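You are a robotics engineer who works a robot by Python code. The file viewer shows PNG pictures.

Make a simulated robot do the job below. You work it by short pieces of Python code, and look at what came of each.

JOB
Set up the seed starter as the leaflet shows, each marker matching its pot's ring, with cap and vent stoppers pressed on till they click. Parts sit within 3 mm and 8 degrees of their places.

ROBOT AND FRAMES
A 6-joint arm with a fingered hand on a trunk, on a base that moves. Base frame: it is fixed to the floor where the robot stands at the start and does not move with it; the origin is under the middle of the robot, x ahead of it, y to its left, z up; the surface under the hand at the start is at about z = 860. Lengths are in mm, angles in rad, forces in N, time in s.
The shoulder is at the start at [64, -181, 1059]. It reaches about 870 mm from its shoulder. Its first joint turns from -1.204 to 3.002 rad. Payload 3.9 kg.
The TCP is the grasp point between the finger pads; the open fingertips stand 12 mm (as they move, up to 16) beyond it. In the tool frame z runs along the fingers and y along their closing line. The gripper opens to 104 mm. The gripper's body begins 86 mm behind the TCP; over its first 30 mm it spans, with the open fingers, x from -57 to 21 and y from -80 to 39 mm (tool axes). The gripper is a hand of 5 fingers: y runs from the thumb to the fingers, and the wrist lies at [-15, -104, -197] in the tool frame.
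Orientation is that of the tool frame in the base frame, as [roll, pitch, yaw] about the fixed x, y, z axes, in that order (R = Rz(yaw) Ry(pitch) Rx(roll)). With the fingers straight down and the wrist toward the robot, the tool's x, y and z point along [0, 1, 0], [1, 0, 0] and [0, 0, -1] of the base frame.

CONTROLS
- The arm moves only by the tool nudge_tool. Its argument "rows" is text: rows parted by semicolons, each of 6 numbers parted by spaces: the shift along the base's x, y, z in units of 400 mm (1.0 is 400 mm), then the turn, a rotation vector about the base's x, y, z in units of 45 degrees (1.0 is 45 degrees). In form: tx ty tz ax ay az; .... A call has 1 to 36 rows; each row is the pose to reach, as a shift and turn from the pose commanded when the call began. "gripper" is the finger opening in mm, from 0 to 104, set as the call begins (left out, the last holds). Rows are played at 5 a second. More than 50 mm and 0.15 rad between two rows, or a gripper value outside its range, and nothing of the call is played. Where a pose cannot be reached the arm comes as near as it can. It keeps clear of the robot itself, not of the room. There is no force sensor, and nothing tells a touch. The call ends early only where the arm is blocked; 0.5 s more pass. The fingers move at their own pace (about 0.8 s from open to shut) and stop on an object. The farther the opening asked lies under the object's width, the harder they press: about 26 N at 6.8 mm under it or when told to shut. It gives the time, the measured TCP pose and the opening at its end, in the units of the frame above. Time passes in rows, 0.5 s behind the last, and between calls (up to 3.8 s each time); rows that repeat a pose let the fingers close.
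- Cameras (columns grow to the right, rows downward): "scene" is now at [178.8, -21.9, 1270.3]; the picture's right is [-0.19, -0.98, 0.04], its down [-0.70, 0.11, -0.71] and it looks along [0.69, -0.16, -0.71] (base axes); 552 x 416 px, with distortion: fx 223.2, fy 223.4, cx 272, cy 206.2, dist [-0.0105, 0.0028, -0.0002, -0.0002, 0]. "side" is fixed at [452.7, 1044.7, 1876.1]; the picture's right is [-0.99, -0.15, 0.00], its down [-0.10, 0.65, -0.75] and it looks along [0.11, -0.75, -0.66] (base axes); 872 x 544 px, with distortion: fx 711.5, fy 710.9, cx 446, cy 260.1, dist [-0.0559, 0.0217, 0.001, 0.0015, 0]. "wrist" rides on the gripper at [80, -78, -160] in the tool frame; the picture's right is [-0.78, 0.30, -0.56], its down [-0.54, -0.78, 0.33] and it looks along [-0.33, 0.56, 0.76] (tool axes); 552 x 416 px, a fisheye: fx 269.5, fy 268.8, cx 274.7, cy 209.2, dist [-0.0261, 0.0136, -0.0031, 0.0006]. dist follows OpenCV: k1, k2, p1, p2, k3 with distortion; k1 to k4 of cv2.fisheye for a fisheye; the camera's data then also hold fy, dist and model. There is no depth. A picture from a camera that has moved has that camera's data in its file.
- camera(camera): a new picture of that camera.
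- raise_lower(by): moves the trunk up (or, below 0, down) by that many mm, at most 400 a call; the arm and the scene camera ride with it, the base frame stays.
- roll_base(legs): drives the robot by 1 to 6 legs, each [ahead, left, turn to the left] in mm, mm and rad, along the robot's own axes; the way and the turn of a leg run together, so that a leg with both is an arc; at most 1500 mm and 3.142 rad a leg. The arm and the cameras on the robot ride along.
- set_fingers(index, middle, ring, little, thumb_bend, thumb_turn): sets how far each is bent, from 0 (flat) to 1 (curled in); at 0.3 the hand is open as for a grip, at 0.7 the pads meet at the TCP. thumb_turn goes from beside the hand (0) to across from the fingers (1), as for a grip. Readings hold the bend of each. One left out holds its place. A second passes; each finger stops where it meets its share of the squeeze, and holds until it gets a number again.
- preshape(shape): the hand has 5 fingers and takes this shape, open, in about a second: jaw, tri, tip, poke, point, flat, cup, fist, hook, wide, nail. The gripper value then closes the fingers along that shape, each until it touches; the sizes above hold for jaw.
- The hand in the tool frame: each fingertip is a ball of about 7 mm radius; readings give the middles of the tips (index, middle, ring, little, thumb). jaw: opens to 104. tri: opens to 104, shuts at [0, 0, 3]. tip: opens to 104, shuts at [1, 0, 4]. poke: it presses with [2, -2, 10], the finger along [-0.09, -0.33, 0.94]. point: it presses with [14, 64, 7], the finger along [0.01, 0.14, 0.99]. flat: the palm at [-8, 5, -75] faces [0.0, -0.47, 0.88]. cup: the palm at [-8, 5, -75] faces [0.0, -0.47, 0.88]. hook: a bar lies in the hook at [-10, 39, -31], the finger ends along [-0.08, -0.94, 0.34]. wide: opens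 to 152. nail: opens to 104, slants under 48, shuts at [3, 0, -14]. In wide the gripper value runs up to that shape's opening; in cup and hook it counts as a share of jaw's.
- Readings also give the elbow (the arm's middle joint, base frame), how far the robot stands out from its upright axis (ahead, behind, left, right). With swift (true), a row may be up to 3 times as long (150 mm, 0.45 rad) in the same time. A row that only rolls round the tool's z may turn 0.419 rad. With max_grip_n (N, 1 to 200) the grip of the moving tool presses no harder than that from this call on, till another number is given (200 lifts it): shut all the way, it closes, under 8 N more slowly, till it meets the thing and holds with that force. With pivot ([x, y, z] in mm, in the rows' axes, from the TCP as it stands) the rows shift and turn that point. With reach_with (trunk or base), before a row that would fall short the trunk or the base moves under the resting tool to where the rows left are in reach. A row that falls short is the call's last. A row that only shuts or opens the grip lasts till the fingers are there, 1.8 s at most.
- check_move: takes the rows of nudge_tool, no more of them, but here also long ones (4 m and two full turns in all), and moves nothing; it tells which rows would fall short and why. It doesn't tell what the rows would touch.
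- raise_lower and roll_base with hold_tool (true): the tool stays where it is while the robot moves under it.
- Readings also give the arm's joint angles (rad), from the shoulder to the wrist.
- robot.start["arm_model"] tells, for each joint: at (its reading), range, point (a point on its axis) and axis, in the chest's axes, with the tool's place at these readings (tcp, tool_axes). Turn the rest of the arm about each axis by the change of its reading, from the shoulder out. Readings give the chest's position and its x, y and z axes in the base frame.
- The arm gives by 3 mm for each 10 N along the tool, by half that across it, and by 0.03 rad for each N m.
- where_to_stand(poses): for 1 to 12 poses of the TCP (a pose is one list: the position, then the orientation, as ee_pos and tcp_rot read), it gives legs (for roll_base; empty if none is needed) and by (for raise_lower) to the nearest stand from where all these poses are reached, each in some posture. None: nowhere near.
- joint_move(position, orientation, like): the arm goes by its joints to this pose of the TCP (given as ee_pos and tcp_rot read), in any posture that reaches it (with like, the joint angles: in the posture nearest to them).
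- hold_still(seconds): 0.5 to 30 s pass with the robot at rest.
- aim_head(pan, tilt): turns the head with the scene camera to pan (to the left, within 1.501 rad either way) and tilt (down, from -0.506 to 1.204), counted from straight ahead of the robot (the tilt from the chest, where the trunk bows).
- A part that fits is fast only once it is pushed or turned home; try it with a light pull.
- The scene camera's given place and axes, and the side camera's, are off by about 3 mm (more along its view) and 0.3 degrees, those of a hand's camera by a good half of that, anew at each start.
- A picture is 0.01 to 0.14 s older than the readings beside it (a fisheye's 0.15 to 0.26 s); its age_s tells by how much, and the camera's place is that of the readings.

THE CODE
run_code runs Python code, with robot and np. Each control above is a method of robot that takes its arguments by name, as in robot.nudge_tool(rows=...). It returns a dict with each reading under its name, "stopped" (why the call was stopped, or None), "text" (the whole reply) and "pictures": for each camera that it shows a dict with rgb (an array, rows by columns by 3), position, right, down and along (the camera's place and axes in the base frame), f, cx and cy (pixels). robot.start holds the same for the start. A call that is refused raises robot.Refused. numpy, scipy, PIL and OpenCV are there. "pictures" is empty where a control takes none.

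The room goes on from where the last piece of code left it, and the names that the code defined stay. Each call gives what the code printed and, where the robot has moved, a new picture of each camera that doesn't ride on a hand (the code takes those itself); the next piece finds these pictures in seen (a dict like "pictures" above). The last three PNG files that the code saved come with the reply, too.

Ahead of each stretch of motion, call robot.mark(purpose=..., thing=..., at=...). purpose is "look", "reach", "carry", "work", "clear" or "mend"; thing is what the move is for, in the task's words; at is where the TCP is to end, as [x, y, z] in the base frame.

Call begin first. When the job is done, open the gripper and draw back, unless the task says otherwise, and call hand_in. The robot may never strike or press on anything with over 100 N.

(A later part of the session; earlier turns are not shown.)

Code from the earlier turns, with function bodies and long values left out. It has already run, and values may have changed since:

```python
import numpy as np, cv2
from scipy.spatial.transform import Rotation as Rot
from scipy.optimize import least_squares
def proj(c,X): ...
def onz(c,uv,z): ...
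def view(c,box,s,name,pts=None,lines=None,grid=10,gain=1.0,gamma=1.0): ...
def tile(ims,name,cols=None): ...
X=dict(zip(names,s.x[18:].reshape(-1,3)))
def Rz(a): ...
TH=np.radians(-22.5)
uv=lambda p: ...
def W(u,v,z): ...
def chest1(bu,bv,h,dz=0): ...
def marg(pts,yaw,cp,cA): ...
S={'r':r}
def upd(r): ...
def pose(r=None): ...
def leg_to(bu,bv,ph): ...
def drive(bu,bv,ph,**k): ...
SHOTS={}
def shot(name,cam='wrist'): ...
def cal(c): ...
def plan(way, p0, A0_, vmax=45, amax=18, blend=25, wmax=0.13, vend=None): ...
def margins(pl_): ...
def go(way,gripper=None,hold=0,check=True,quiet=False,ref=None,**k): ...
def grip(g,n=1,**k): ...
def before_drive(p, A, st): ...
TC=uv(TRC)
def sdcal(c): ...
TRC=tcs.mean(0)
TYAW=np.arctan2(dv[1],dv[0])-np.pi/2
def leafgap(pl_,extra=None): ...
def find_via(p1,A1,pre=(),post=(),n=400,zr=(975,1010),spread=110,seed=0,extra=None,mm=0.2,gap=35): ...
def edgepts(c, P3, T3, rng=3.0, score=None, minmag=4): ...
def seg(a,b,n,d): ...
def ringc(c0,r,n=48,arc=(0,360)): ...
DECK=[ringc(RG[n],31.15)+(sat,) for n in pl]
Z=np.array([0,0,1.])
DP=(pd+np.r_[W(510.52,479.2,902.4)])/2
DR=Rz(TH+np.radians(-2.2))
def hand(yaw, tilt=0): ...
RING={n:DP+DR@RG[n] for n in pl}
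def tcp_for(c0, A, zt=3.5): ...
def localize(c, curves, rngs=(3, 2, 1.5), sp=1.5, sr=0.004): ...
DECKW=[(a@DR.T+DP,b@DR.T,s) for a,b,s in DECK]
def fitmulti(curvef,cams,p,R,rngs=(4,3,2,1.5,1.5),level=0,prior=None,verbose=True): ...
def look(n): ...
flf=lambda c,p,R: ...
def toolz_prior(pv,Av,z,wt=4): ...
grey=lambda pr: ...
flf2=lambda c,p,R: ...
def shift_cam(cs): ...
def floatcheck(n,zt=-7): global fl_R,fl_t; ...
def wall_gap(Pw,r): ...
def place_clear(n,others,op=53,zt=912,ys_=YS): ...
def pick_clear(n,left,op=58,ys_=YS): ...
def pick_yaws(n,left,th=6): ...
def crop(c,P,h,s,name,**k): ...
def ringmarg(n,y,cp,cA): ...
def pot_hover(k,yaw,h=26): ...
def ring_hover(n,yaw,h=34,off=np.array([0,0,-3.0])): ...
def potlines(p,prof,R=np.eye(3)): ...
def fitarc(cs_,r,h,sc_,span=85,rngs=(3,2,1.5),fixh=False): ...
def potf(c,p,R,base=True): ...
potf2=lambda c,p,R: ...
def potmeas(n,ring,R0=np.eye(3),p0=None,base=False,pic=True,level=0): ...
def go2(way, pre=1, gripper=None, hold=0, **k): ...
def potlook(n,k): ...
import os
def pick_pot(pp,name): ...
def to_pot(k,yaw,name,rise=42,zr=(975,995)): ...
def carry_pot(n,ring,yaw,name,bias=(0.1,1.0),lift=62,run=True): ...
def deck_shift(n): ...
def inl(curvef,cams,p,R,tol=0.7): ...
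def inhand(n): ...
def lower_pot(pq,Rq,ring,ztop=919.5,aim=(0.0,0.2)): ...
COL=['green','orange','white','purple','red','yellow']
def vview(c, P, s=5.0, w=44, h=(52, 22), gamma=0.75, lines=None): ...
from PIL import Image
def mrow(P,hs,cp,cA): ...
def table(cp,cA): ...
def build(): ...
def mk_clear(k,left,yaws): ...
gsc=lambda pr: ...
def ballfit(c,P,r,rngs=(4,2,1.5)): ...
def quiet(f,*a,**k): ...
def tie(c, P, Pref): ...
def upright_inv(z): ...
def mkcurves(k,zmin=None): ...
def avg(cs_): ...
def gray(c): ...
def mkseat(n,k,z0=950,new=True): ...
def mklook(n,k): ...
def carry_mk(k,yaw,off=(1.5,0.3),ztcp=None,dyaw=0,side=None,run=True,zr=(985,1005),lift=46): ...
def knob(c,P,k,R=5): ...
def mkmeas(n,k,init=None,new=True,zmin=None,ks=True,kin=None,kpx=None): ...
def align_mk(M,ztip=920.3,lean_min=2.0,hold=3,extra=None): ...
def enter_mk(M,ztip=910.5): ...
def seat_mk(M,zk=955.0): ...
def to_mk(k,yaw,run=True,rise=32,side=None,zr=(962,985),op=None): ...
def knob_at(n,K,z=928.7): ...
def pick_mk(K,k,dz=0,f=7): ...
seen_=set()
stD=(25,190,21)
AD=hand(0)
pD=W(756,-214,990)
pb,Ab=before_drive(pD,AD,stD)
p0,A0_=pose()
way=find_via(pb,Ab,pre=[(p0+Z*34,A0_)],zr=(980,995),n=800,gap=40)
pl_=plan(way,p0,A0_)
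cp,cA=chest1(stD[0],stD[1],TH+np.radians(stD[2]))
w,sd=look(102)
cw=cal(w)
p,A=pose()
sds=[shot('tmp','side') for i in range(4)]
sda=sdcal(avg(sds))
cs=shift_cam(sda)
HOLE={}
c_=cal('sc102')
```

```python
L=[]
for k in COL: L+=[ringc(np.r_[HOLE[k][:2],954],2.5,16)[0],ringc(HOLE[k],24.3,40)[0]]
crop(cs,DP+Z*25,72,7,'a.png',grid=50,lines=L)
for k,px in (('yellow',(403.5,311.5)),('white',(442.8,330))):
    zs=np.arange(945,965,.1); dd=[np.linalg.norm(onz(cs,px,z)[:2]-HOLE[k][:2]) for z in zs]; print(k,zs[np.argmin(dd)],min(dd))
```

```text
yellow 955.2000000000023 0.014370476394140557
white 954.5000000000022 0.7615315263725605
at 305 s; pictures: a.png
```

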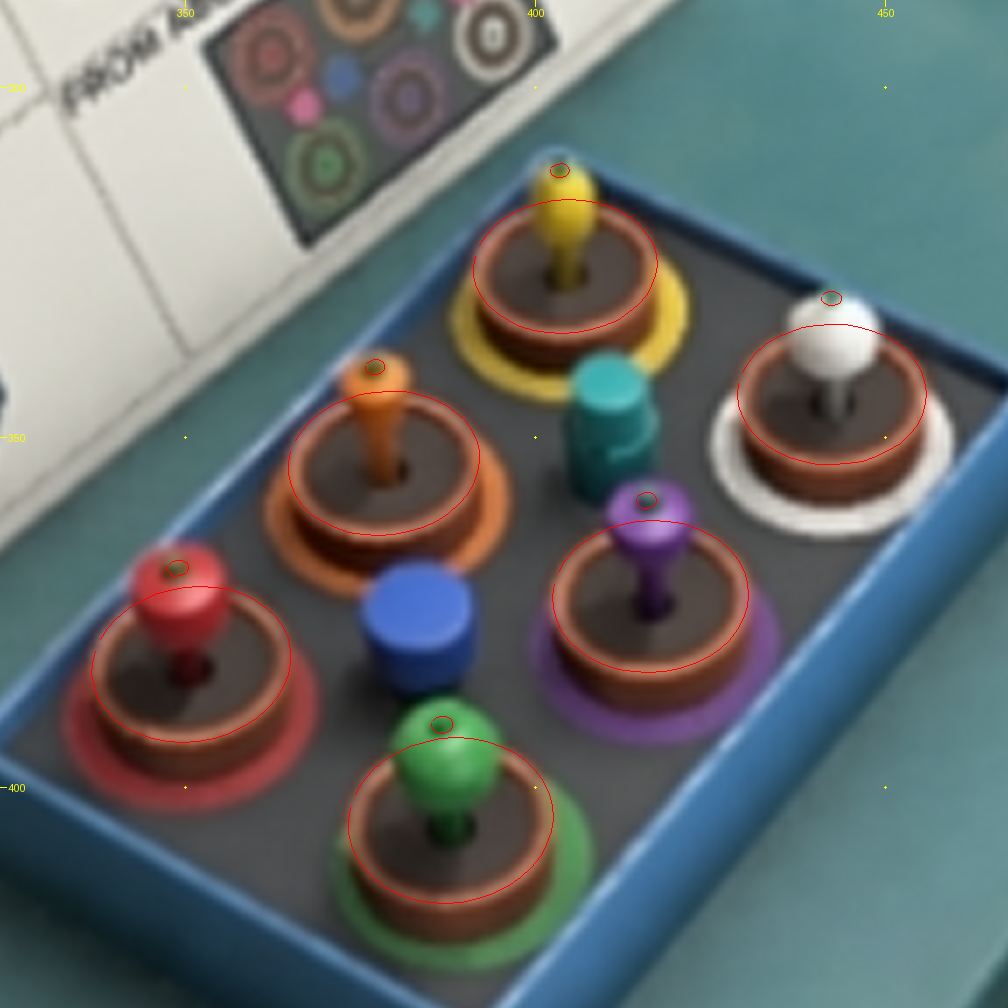

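```python
def dome_edges(g,n=30):
    # origin: middle of the bottom rim; x along u, y along v
    a,b,h,ha,hb,hh,vo,vr=g; E={}
    for nm,z in (('t',h),('b',0)):
        E[nm+'n']=seg([-a,-b+4,z],[-a,b-4,z],n+15,[-1,0,0]); E[nm+'f']=seg([a,-b+4,z],[a,b-4,z],n+15,[1,0,0])
        E[nm+'l']=seg([-a+4,b,z],[a-4,b,z],n,[0,1,0]); E[nm+'r']=seg([-a+4,-b,z],[a-4,-b,z],n,[0,-1,0])
    for nm,z in (('ht',h+hh),('hb',h)):
        E[nm+'n']=seg([-ha,-hb+3,z],[-ha,hb-3,z],12,[-1,0,0]); E[nm+'f']=seg([ha,-hb+3,z],[ha,hb-3,z],12,[1,0,0])
        E[nm+'l']=seg([-ha+2,hb,z],[ha-2,hb,z],6,[0,1,0]); E[nm+'r']=seg([-ha+2,-hb,z],[ha-2,-hb,z],6,[0,-1,0])
    for nm,sx,sy in (('cnl',-1,1),('cnr',-1,-1),('cfl',1,1),('cfr',1,-1)): E[nm]=seg([sx*a,sy*b,4],[sx*a,sy*b,h-4],12,[sx*.7,sy*.7,0])
    E['vl']=ringc([0,vo,h-1],vr,24); E['vr']=ringc([0,-vo,h-1],vr,24)
    return E
def Rdome(yaw): return Rz(TH+np.radians(yaw))
G=np.array([73,117,64,6,20,20,75,7.]); DC=W(756,-214,869.7); DY=0.
USEW=['tn','tf','tl','tr','htf','htr','hbn','hbl','vl']; USES=['tn','tf','tl','tr','bn','bl','cnr','cfl','htf','htr','hbn','hbl','vl']
def fitdome(obs,G,DC,DY,rngs=(6,4,2,1.5),free=range(8),verbose=True):
    # obs: list of (camera, edge names, sigma of camera shift)
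    free=list(free); nc=len(obs); x=np.r_[DC[:2],DY,G[free],np.zeros(3*nc)]
    def unpack(x):
        g=G.copy(); g[free]=x[3:3+len(free)]; return np.r_[x[:2],DC[2]],Rdome(x[2]),g,x[3+len(free):].reshape(nc,3)
    for rng in rngs:
        p,R,g,sh=unpack(x); E=dome_edges(g); data=[]
        for i,(c,names,sg) in enumerate(obs):
            for nm in names:
                Pm,Dm=E[nm]; e,ok,nn=edgepts(c,Pm@R.T+p+sh[i],Dm@R.T,rng*(1 if c['model']=='fisheye' else .5)+.2,None,minmag=2.5)
                if ok.any(): data.append((i,c,nm,ok,e[ok],nn[ok]))
        def f(x):
            p,R,g,sh=unpack(x); E=dome_edges(g)
            return np.concatenate([((proj(c,E[nm][0][ok]@R.T+p+sh[i])-e)*nn).sum(1) for i,c,nm,ok,e,nn in data]+[np.tile(sh[i]/obs[i][2]*.15,8) for i in range(nc)])
        s=least_squares(f,x,loss='cauchy',f_scale=max(.35,rng/4)); x=s.x
    p,R,g,sh=unpack(x)
    if verbose:
        print('centre',uv(p),'yaw',round(x[2],2),'G',g,'cam shifts',[(uv(q).round(1),round(q[2],1)) for q in sh],'inl',(abs(s.fun)<.5).mean().round(2))
    return p,x[2],g,sh
cw=cal('w102'); p_,DY,G,sh=fitdome([(cw,USEW,0.5),(sda,USES,2.5)],G,DC,DY); DC=p_
def dl(p,R,g,names=None): E=dome_edges(g); return [E[k][0]@R.T+p for k in (names or E)]
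view(cw,(50,120,350,390),4,'a.png',grid=20,gain=1.2,lines=dl(DC+sh[0],Rdome(DY),G)); view(sda,(410,100,530,200),9,'b.png',gain=1.3,lines=dl(DC+sh[1],Rdome(DY),G))
```

```text
centre [ 755.1  -213.74] yaw -0.11 G [ 73.45 117.35  64.95   6.08  19.44  28.16  73.9    8.93] cam shifts [(array([-0.,  0.]), np.float64(0.3)), (array([ 1.1, -0.1]), np.float64(-1.1))] inl 0.85
at 305 s; pictures: a.png, b.png
```

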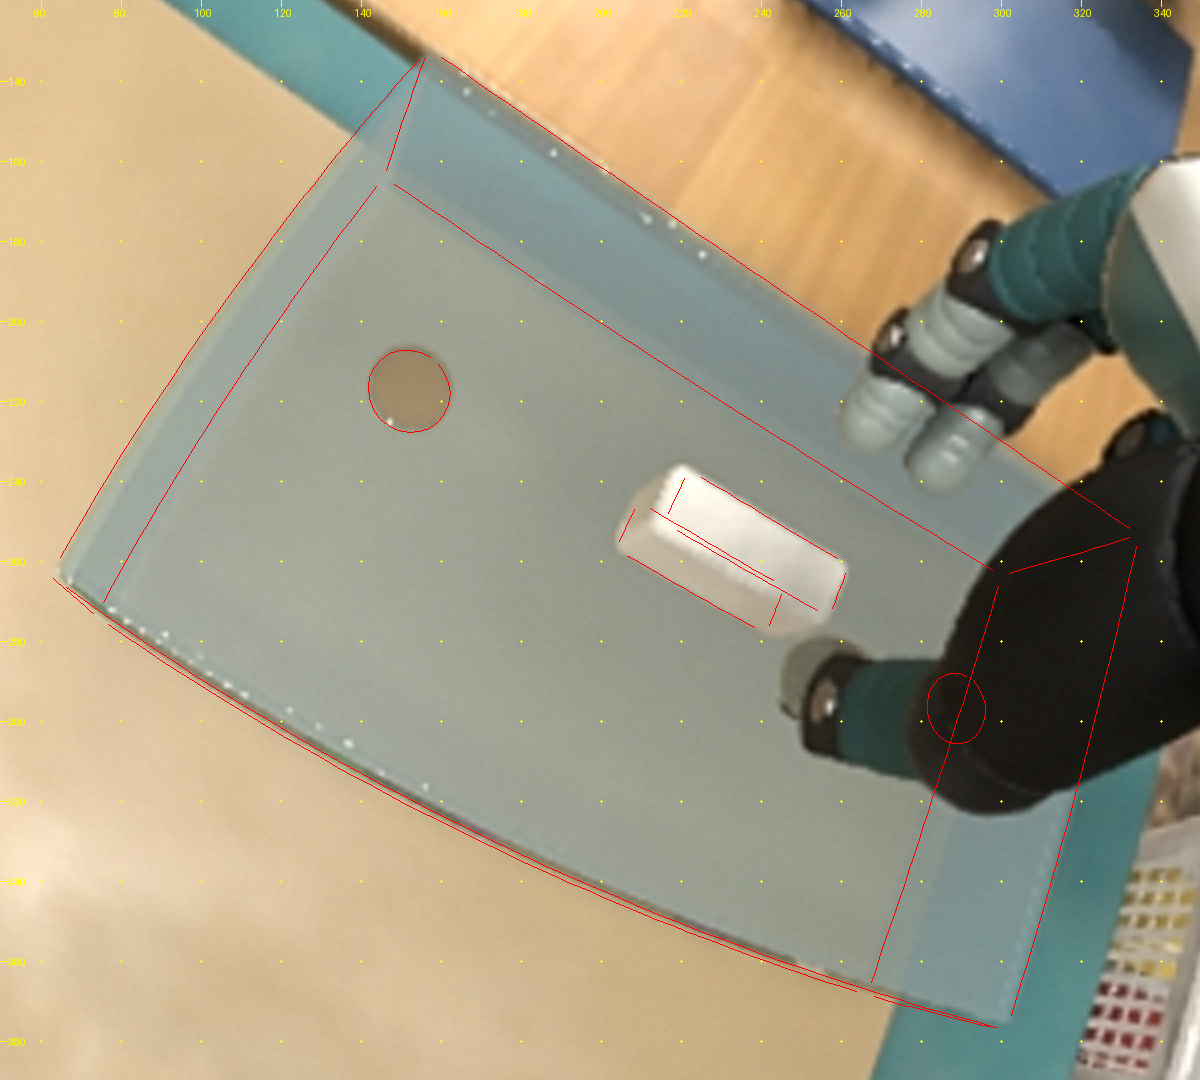

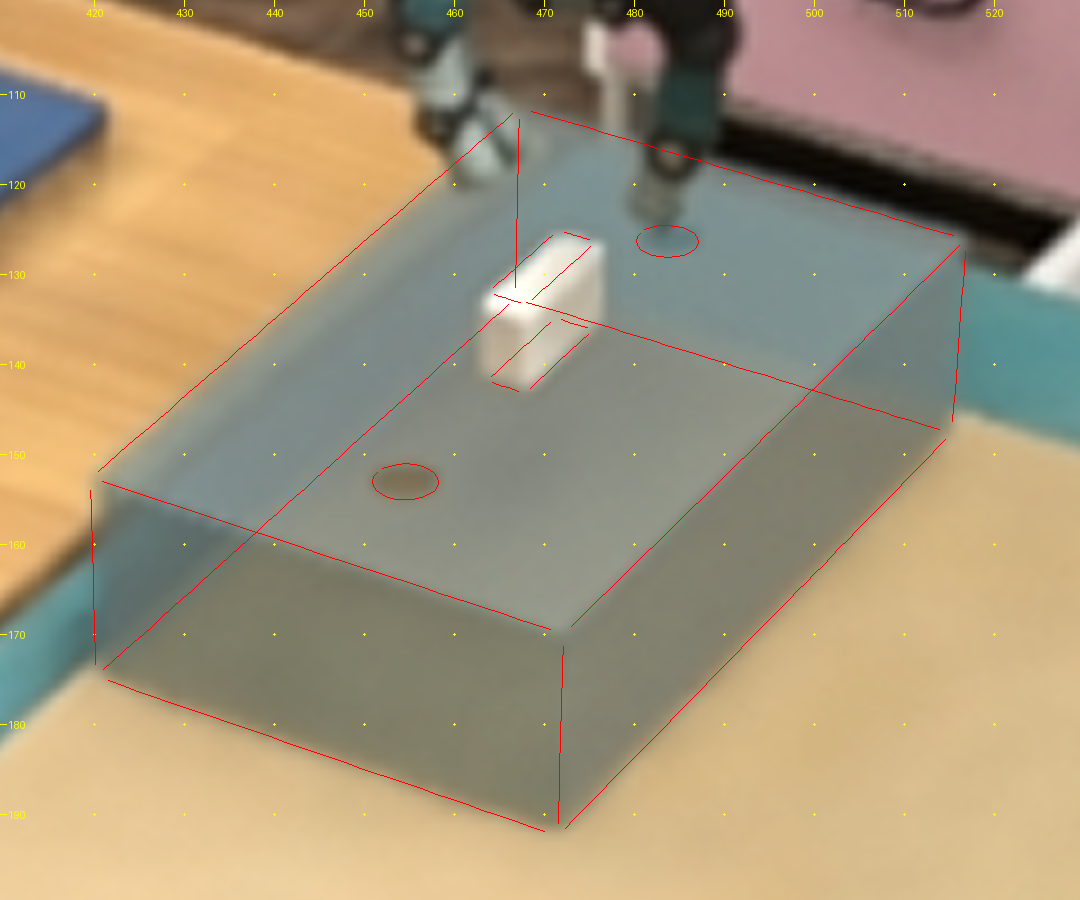

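```python
G[3:6]=[7,20,24]
USEW=['tn','tf','tl','tr','htf','htr','htn','htl','hbn','hbl','vl']; USES=['tn','tf','tl','tr','bn','bl','cnr','cfl','htf','htr','htl','hbn','hbl','vl']
DC,DY,G,sh=fitdome([(cw,USEW,0.5),(sda,USES,2.5)],G,DC,DY,rngs=(2.5,2,1.5,1.5))
hn=[k for k in dome_edges(G) if k[0] in 'hv']
tile([view(cw,(190,225,270,290),8,'t.png',grid=20,lines=dl(DC+sh[0],Rdome(DY),G,hn)),view(sda,(445,120,490,156.56),14.2,'t.png',gain=1.1,lines=dl(DC+sh[1],Rdome(DY),G,hn))],'a.png',cols=2); os.remove('t.png')
print([ (n,[round(float(q),1) for q in (np.ptp(c[0][:,0]),np.ptp(c[0][:,1]))]) for n,c in enumerate(DECK)])
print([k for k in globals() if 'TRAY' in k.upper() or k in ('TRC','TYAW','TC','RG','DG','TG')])
```

```text
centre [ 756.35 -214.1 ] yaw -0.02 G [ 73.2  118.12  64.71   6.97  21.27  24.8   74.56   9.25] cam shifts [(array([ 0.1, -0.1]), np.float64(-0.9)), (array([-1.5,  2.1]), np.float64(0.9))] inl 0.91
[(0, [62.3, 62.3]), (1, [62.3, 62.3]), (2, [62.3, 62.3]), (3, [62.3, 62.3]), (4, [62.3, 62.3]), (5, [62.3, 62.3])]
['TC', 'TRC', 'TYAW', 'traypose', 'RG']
at 305 s; pictures: a.png
```

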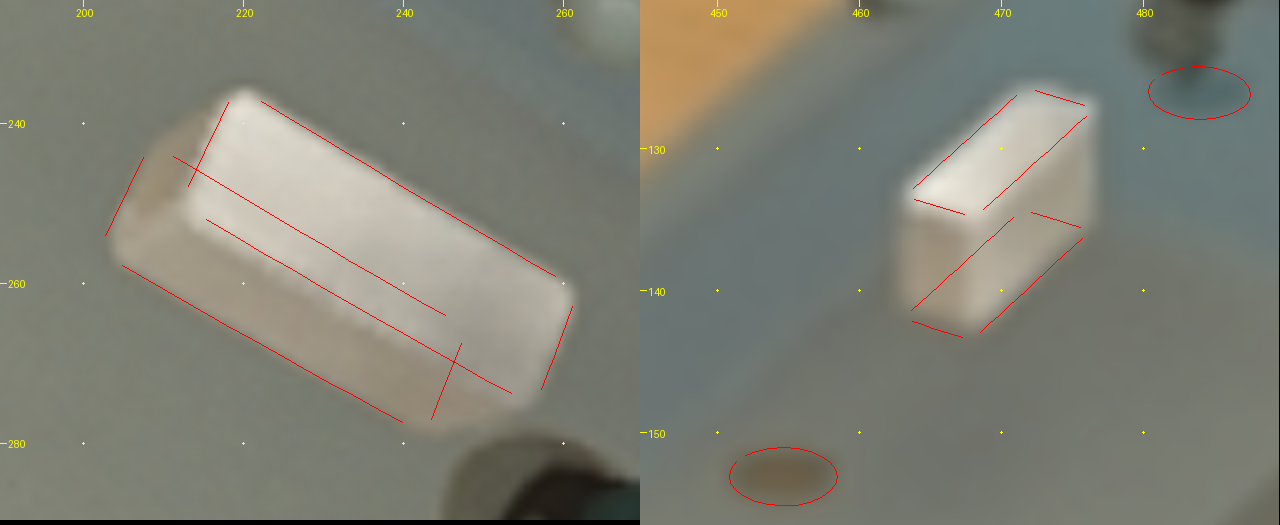

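```python
G=np.array([73.2,117.8,64.7,7.0,21.0,24.8,74.4,9.2])
A=hand(0); tgt=tcp_for(np.r_[(DC+sh[0]*.5+W(-0.3,0,0))[:2],947.5],A)
go([(tgt+Z*18,A),(tgt,A)],amax=12,blend=8)
r=grip(2,max_grip_n=13,n=2); upd(robot.hold_still(seconds=0.5))
w,sd=look(103); cw=cal(w)
def domecurves(names,g=None):
    E=dome_edges(G if g is None else g); return [E[k]+(None,) for k in names]
def fit6(obs,p,R,rngs=(4,2.5,1.5,1.5),prior=None,verbose=True):
    p=np.array(p,float)
    for rng in rngs:
        data=[]
        for c,curves in obs:
            for Pm,Dm,sc_ in curves:
                e,ok,nn=edgepts(c,Pm@R.T+p,Dm@R.T,rng*(1 if c['model']=='fisheye' else .6)+.2,sc_,minmag=2.5)
                if ok.any(): data.append((c,Pm[ok],e[ok],nn[ok]))
        def f(v):
            R2=Rot.from_rotvec(v[3:]/100).as_matrix()@R
            return np.concatenate([((proj(c,Pm@R2.T+p+v[:3])-e)*nn).sum(1) for c,Pm,e,nn in data]+([prior(p+v[:3],R2)] if prior else []))
        s=least_squares(f,np.zeros(6),loss='cauchy',f_scale=max(0.35,rng/4)); p=p+s.x[:3]; R=Rot.from_rotvec(s.x[3:]/100).as_matrix()@R
    if verbose: print('uv',uv(p),'z',round(p[2],1),'lean (u,v)',np.degrees(uv(R[:,2])),'yaw',round(np.degrees(np.arctan2(R[1,0],R[0,0])-TH),2),'inl',int((abs(s.fun)<0.5).sum()),'/',len(s.fun))
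    return p,R
WN=['tn','tf','tl','tr','vl','htl','hbl']; SN=['tn','tf','tl','tr','bn','bl','cnr','cfl','vl']
pd,Rd=fit6([(cw,domecurves(WN))],DC,Rdome(0)); cs=dict(sd); cs['position']=sd['position']-sh[1]; pd2,Rd2=fit6([(cs,domecurves(SN))],DC,Rdome(0))
view(cw,(0,70,400,416),3,'a.png',grid=50,gain=1.2,lines=dl(pd,Rd,G)); view(cs,(410,100,530,200),7,'b.png',gain=1.3,lines=dl(pd2,Rd2,G,SN))
```

```text
t 305.9 rows 4 tcp [ 615.9 -485.3  950.4] err [-0.84  2.27 -0.6 ] rot err mrad [ 4.31 -0.06  0.91] grip 36.1 stopped None
t 308.6 grip 11.5 tcp [615.5, -485.4, 950.8] tips [[9.0, 11.5, 3.8], [-8.6, 12.0, 3.9], [-26.1, -5.5, -65.1], [-36.2, -6.9, -69.7], [-0.2, -14.4, 3.1]] None
uv [ 755.7  -214.67] z 868.7 lean (u,v) [ 0.21 -0.24] yaw 0.1 inl 118 / 150
uv [ 752.71 -213.1 ] z 870.6 lean (u,v) [0.16 0.53] yaw -0.51 inl 223 / 256
at 309 s; pictures: scene, side, a.png, b.png
```

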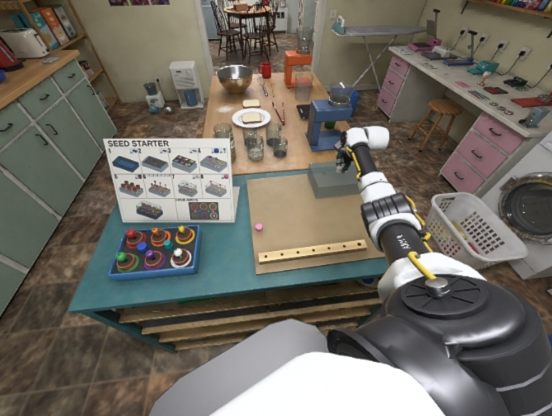

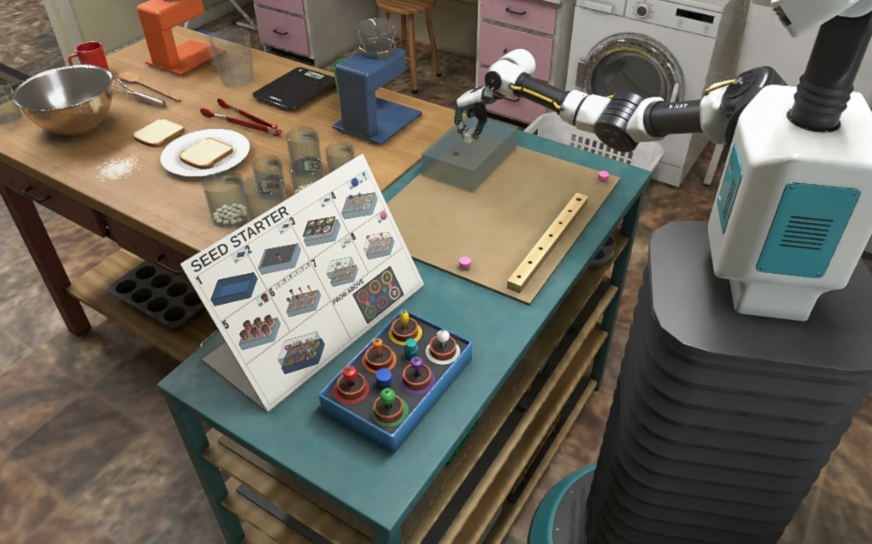

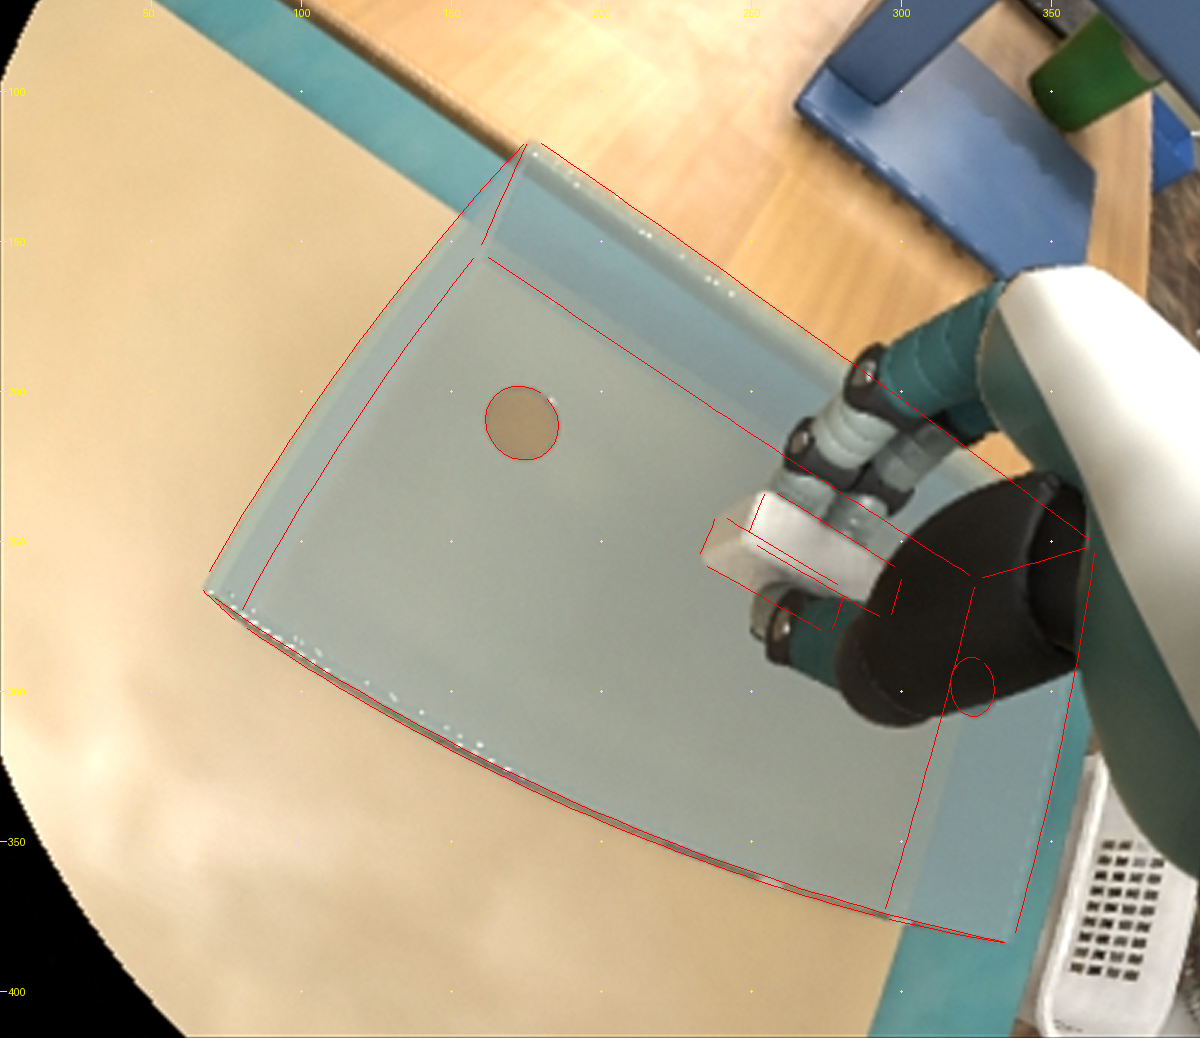

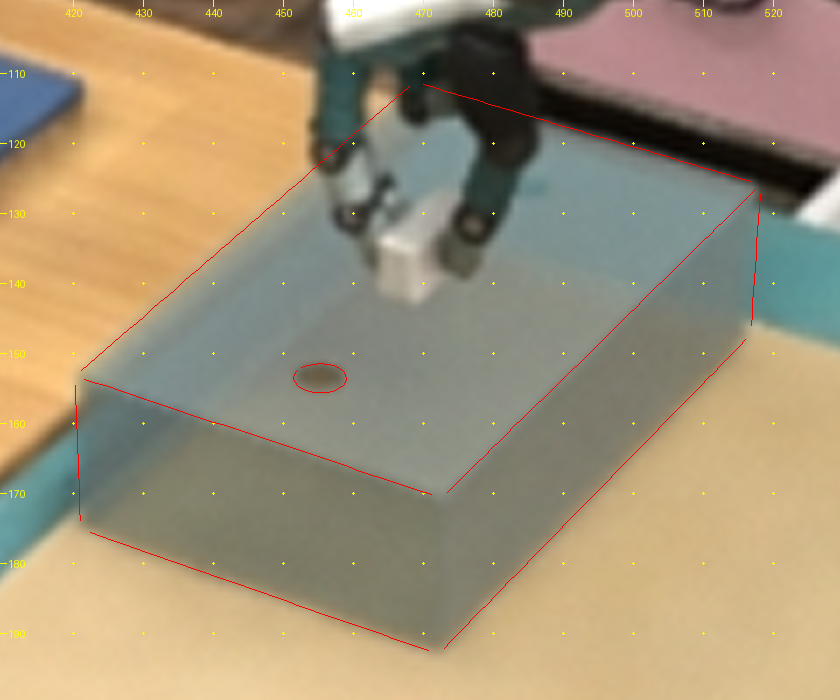

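```python
p0,A0_=pose(); DT_=A0_.T@(pd-p0); DR_=A0_.T@Rd; print(DT_)
E=dome_edges(G); DPTS=np.concatenate([E[k][0][::3] for k in ('tn','tf','tl','tr','bn','bf','bl','br','cnl','cfl')]); DOMEX=np.c_[DPTS@DR_.T+DT_,np.zeros(len(DPTS))]
def sweep(p,A,st,n=25):
    x,y,h=S['r']['robot x, y, heading']; L=leg_to(*st); out=[]; b=np.array([x,y,0.]); pr=Rz(-h)@(p-b); Ar=Rz(-h)@A; hh=h
    for i in range(n):
        b=b+Rz(hh+L[2]/n/2)@np.r_[L[0],L[1],0]/n; hh+=L[2]/n; out.append((b+Rz(hh)@pr,Rz(hh)@Ar))
    return out
for stP in [(-45,600,21),(-60,620,24),(-65,640,24),(-60,660,21),(-45,680,18),(-72,640,26)]:
    cp,cA=chest1(stP[0],stP[1],TH+np.radians(stP[2])); m=marg([W(512,477,z) for z in (983,1020,1062)],-2.2,cp,cA)[1]
    pb,Ab=before_drive(W(505,477,1062),hand(-2.2),stP); sw=sweep(pb,Ab,stP)
    print(stP,m.round(2),'pre',uv(pb).round(),'leaf gap',round(leafgap(sw,DOMEX)),'end',uv(sw[-1][0]).round(),'pinkA',[(y,round(float(marg([X['pinkA']+Z*h for h in (-3,60)],y,cp,cA)[1].min()),2)) for y in (-40,-20,0,20,40)],'ventL',[round(float(marg([W(514,552,z) for z in (975,1020)],y,cp,cA)[1].min()),2) for y in (0,20,40)])
```

```text
[-1.96  1.49 82.07]
(-45, 600, 21) [0.26 0.17 0.06] pre [579.  53.] leaf gap 27 end [505. 477.] pinkA [(-40, 0.47), (-20, 0.31), (0, 0.28), (20, 0.46), (40, 0.2)] ventL [0.11, 0.21, 0.31]
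(-60, 620, 24) [0.35 0.27 0.18] pre [585.   3.] leaf gap 23 end [505. 477.] pinkA [(-40, 0.37), (-20, 0.17), (0, 0.19), (20, 0.39), (40, -1.0)] ventL [0.13, 0.3, 0.43]
(-65, 640, 24) [0.38 0.34 0.27] pre [589. -17.] leaf gap 24 end [505. 477.] pinkA [(-40, 0.41), (-20, 0.26), (0, 0.33), (20, 0.19), (40, -1.0)] ventL [0.17, 0.35, 0.48]
(-60, 660, 21) [0.4  0.35 0.27] pre [593.  -7.] leaf gap 23 end [505. 477.] pinkA [(-40, 0.58), (-20, 0.49), (0, 0.41), (20, -1.0), (40, -1.0)] ventL [0.18, 0.35, 0.46]
(-45, 680, 18) [0.38 0.34 0.27] pre [588.   2.] leaf gap 32 end [505. 477.] pinkA [(-40, 0.62), (-20, 0.55), (0, 0.35), (20, -1.0), (40, -1.0)] ventL [0.18, 0.35, 0.45]
(-72, 640, 26) [0.39 0.34 0.31] pre [589. -37.] leaf gap 22 end [505. 477.] pinkA [(-40, 0.32), (-20, 0.13), (0, 0.23), (20, 0.14), (40, -1.0)] ventL [0.19, 0.4, 0.49]
at 309 s; pictures: none, as the robot has not moved
```

```python
stP=(-65,640,24); pb,Ab=before_drive(W(496,474,1060),hand(-2.2),stP)
way=[(p0+Z*55,A0_),(pb,Ab)]; pl_=plan(way,p0,A0_,amax=12,vmax=38,blend=30); print(np.round(margins(pl_),2),round(leafgap(pl_,DOMEX)))
assert margins(pl_).min()>0.12
robot.mark(purpose='carry',thing='dome onto the tray',at=list(map(float,W(512,477,983))))
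go(way,amax=12,vmax=38,blend=30,hold=2)
w,sd=look(104); cw=cal(w); p,A=pose(); pd,Rd=fit6([(cw,domecurves(WN))],p+A@DT_,A@DR_,rngs=(8,5,3,1.5,1.5)); print(A.T@(pd-p),np.degrees(Rot.from_matrix(A.T@Rd@DR_.T).as_rotvec()))
view(cw,(0,70,400,416),2.5,'a.png',grid=50,gain=1.2,lines=dl(pd,Rd,G))
```

```text
[0.38 0.43 0.55 0.7  0.67 0.62 0.51 0.42 0.36 0.33 0.28 0.25] 136
t 312.7 rows 14 tcp [ 529.8 -241.2 1061.5] err [ 1.59 -1.37  1.5 ] rot err mrad [-3.11 -5.82  1.48] grip 11.5 stopped None
uv [575.98 -19.44] z 982.4 lean (u,v) [ 1.35 -1.5 ] yaw -6.23 inl 99 / 151
[ 0.08 -6.35 79.03] [1.76 1.34 0.74]
at 313 s; pictures: scene, side, a.png
```

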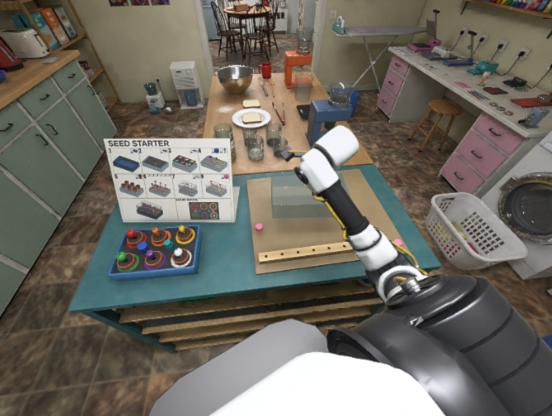

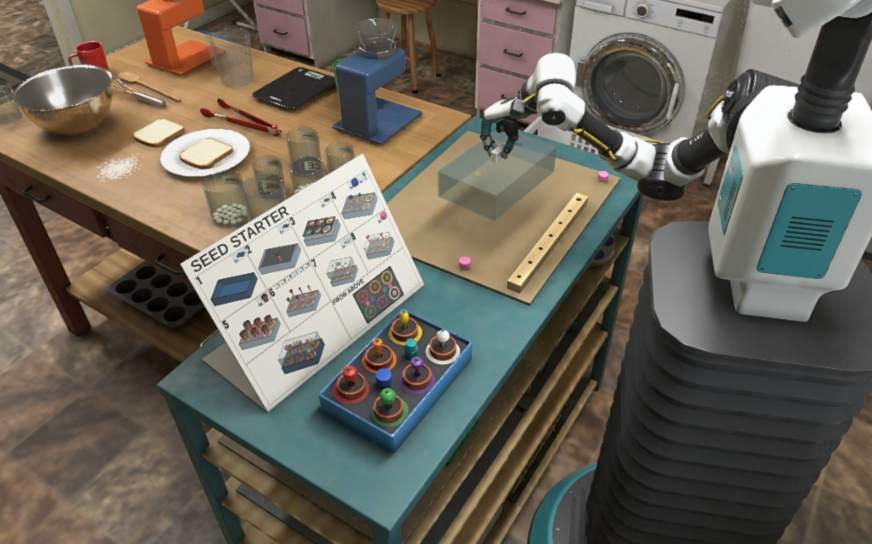

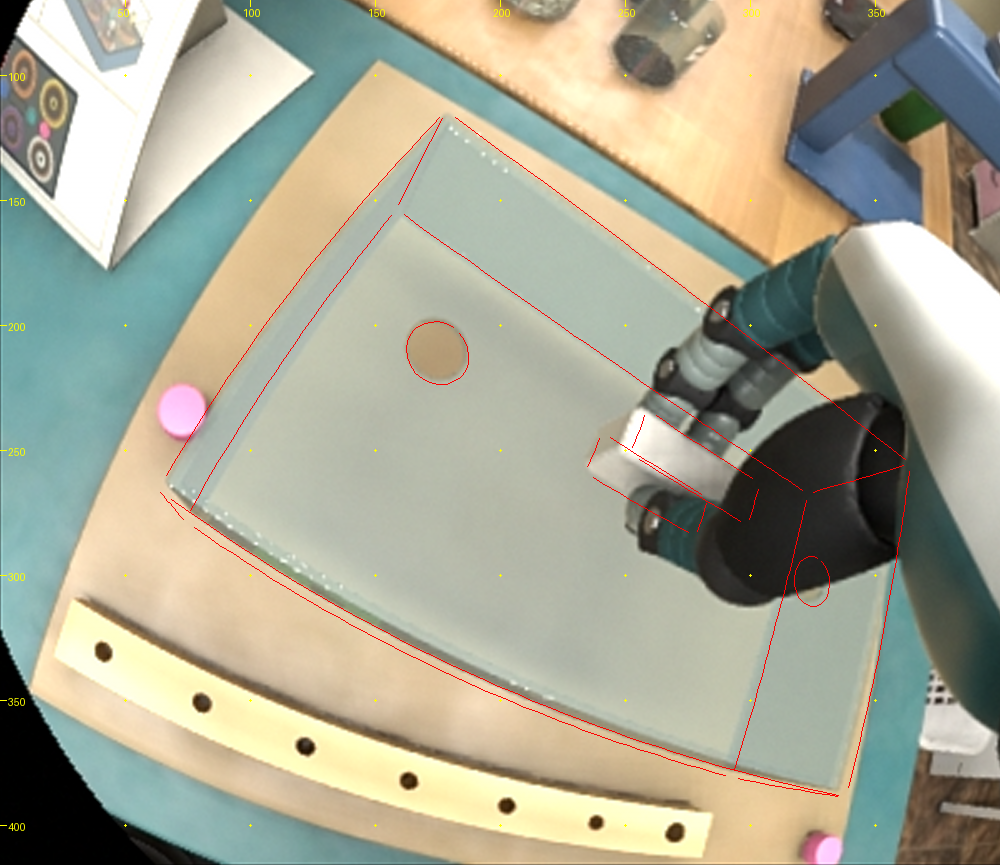

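```python
drive(*stP); upd(robot.hold_still(seconds=0.5)); p,A=pose(); print(uv(p),p[2],S['r']['grip_width'])
w,sd=look(105); cw=cal(w)
view(cw,(0,70,400,416),3,'a.png',grid=50,gain=1.2); view(sd,(290,230,500,460),4.5,'b.png',gain=1.3,grid=50)
```

```text
leg [ 86.67 461.67   0.06] -> base [-74.18 647.61  24.39] None
[492.53 483.06] 1061.8 11.8
at 317 s; pictures: scene, side, a.png, b.png
```

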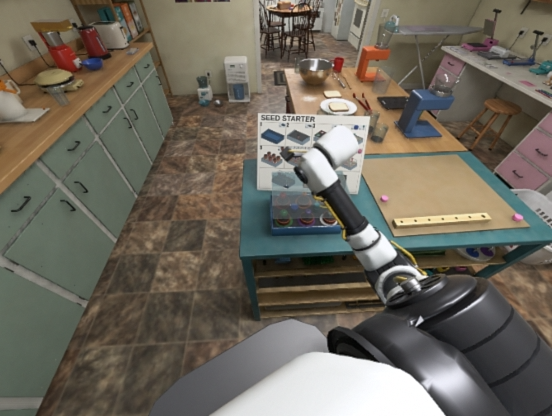

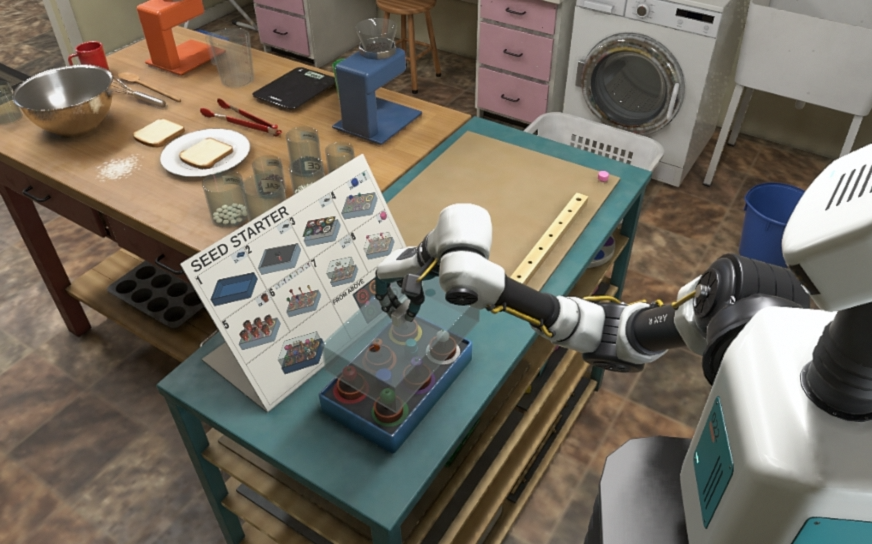

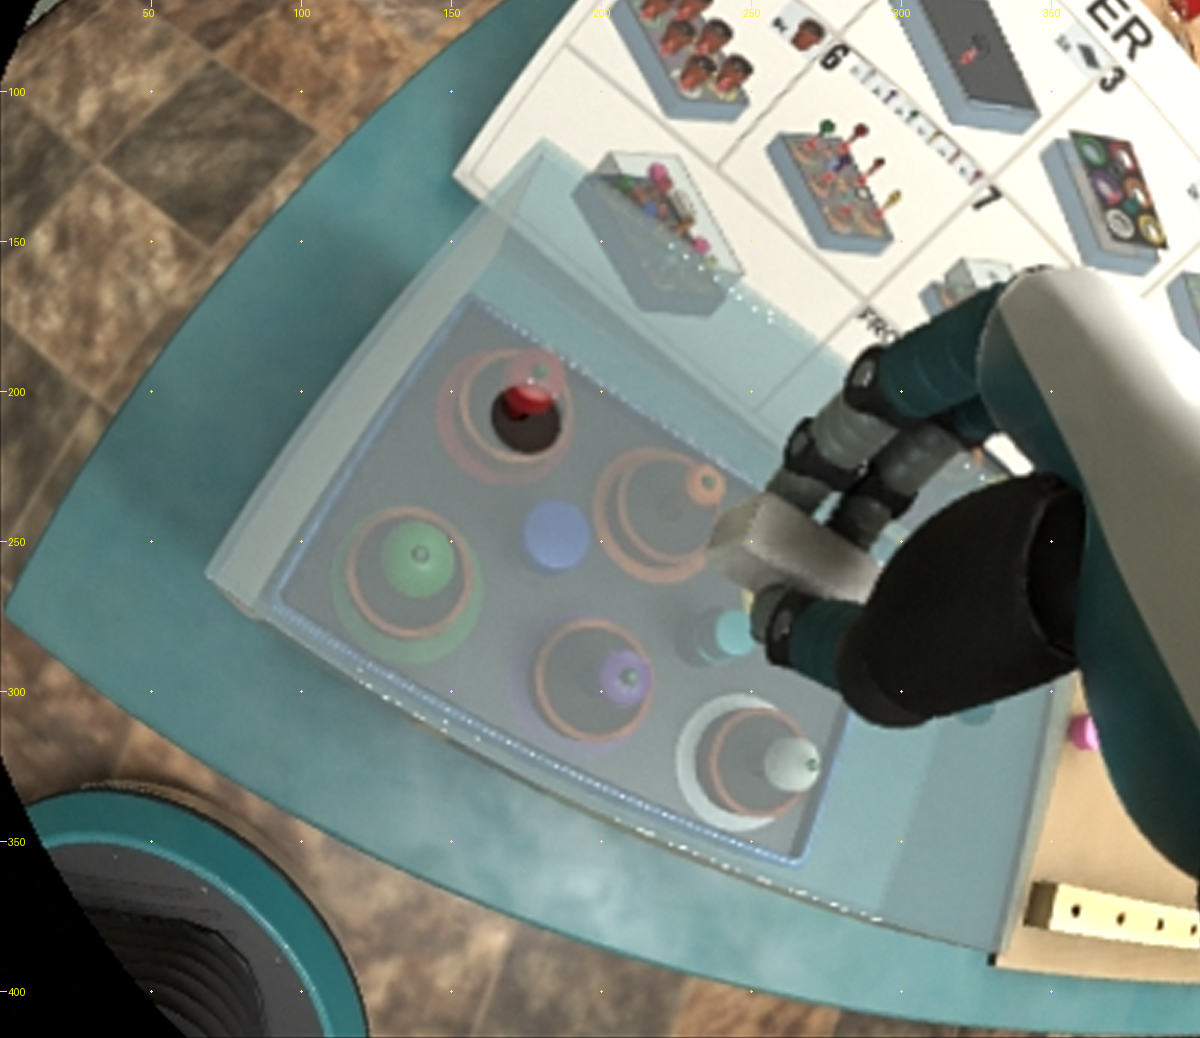

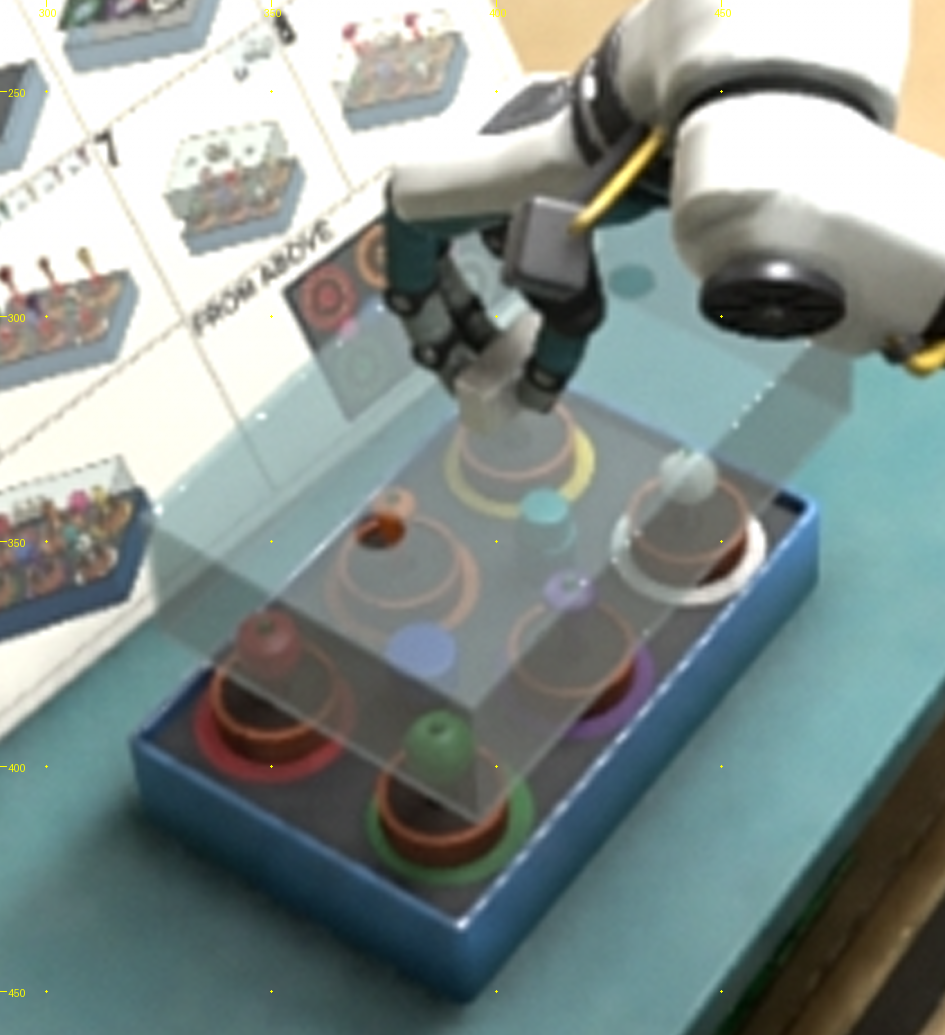

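```python
print(TC,TRC,np.degrees(TYAW-TH),uv(DP),np.degrees(np.arctan2(DR[1,0],DR[0,0])-TH))
cs0=sdcal(avg([shot('tmp','side') for i in range(3)])); print(deck_shift(102),deck_shift(105))
# tray rim from the clear side picture taken before
def tray_edges(t,n=30):
    ao,bo,ai,bi,zt,zb=t; E={}
    for nm,a,b,z,s in (('o',ao,bo,zt,1),('i',ai,bi,zt,-1),('b',ao,bo,zb,1),('d',ai,bi,901.5,-1)):
        E[nm+'n']=seg([-a,-b+6,z],[-a,b-6,z],n+15,[-s,0,0]); E[nm+'f']=seg([a,-b+6,z],[a,b-6,z],n+15,[s,0,0])
        E[nm+'l']=seg([-a+6,b,z],[a-6,b,z],n,[0,s,0]); E[nm+'r']=seg([-a+6,-b,z],[a-6,-b,z],n,[0,-s,0])
    return E
TG=np.array([78.5,124,74,119.5,911.2,864]); TP=np.r_[TRC[:2],0]; TR=Rz(TYAW)
def tl_(p,R,t,names=None): E=tray_edges(t); return [E[k][0]@R.T+p for k in (names or E)]
view(sda,(312,300,482,460),6.5,'a.png',gain=1.3,grid=50,lines=tl_(TP,TR,TG,['on','of','ol','or','in','if','il','ir','bn','bl']))
c_=quiet(localize,cal('w88'),DECKW); view(c_,(120,80,330,380),3.6,'b.png',gain=1.3,grid=50,lines=tl_(TP,TR,TG,['on','of','ol','or','in','if','il','ir','bn']))
```

```text
[510.95 478.27] [655.09 246.33 909.42] -2.2043471633316893 [510.21 479.7 ] -2.1999999999999997
[ 1.4  -1.78] [ 1.42 -1.86]
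at 317 s; pictures: a.png, b.png
```

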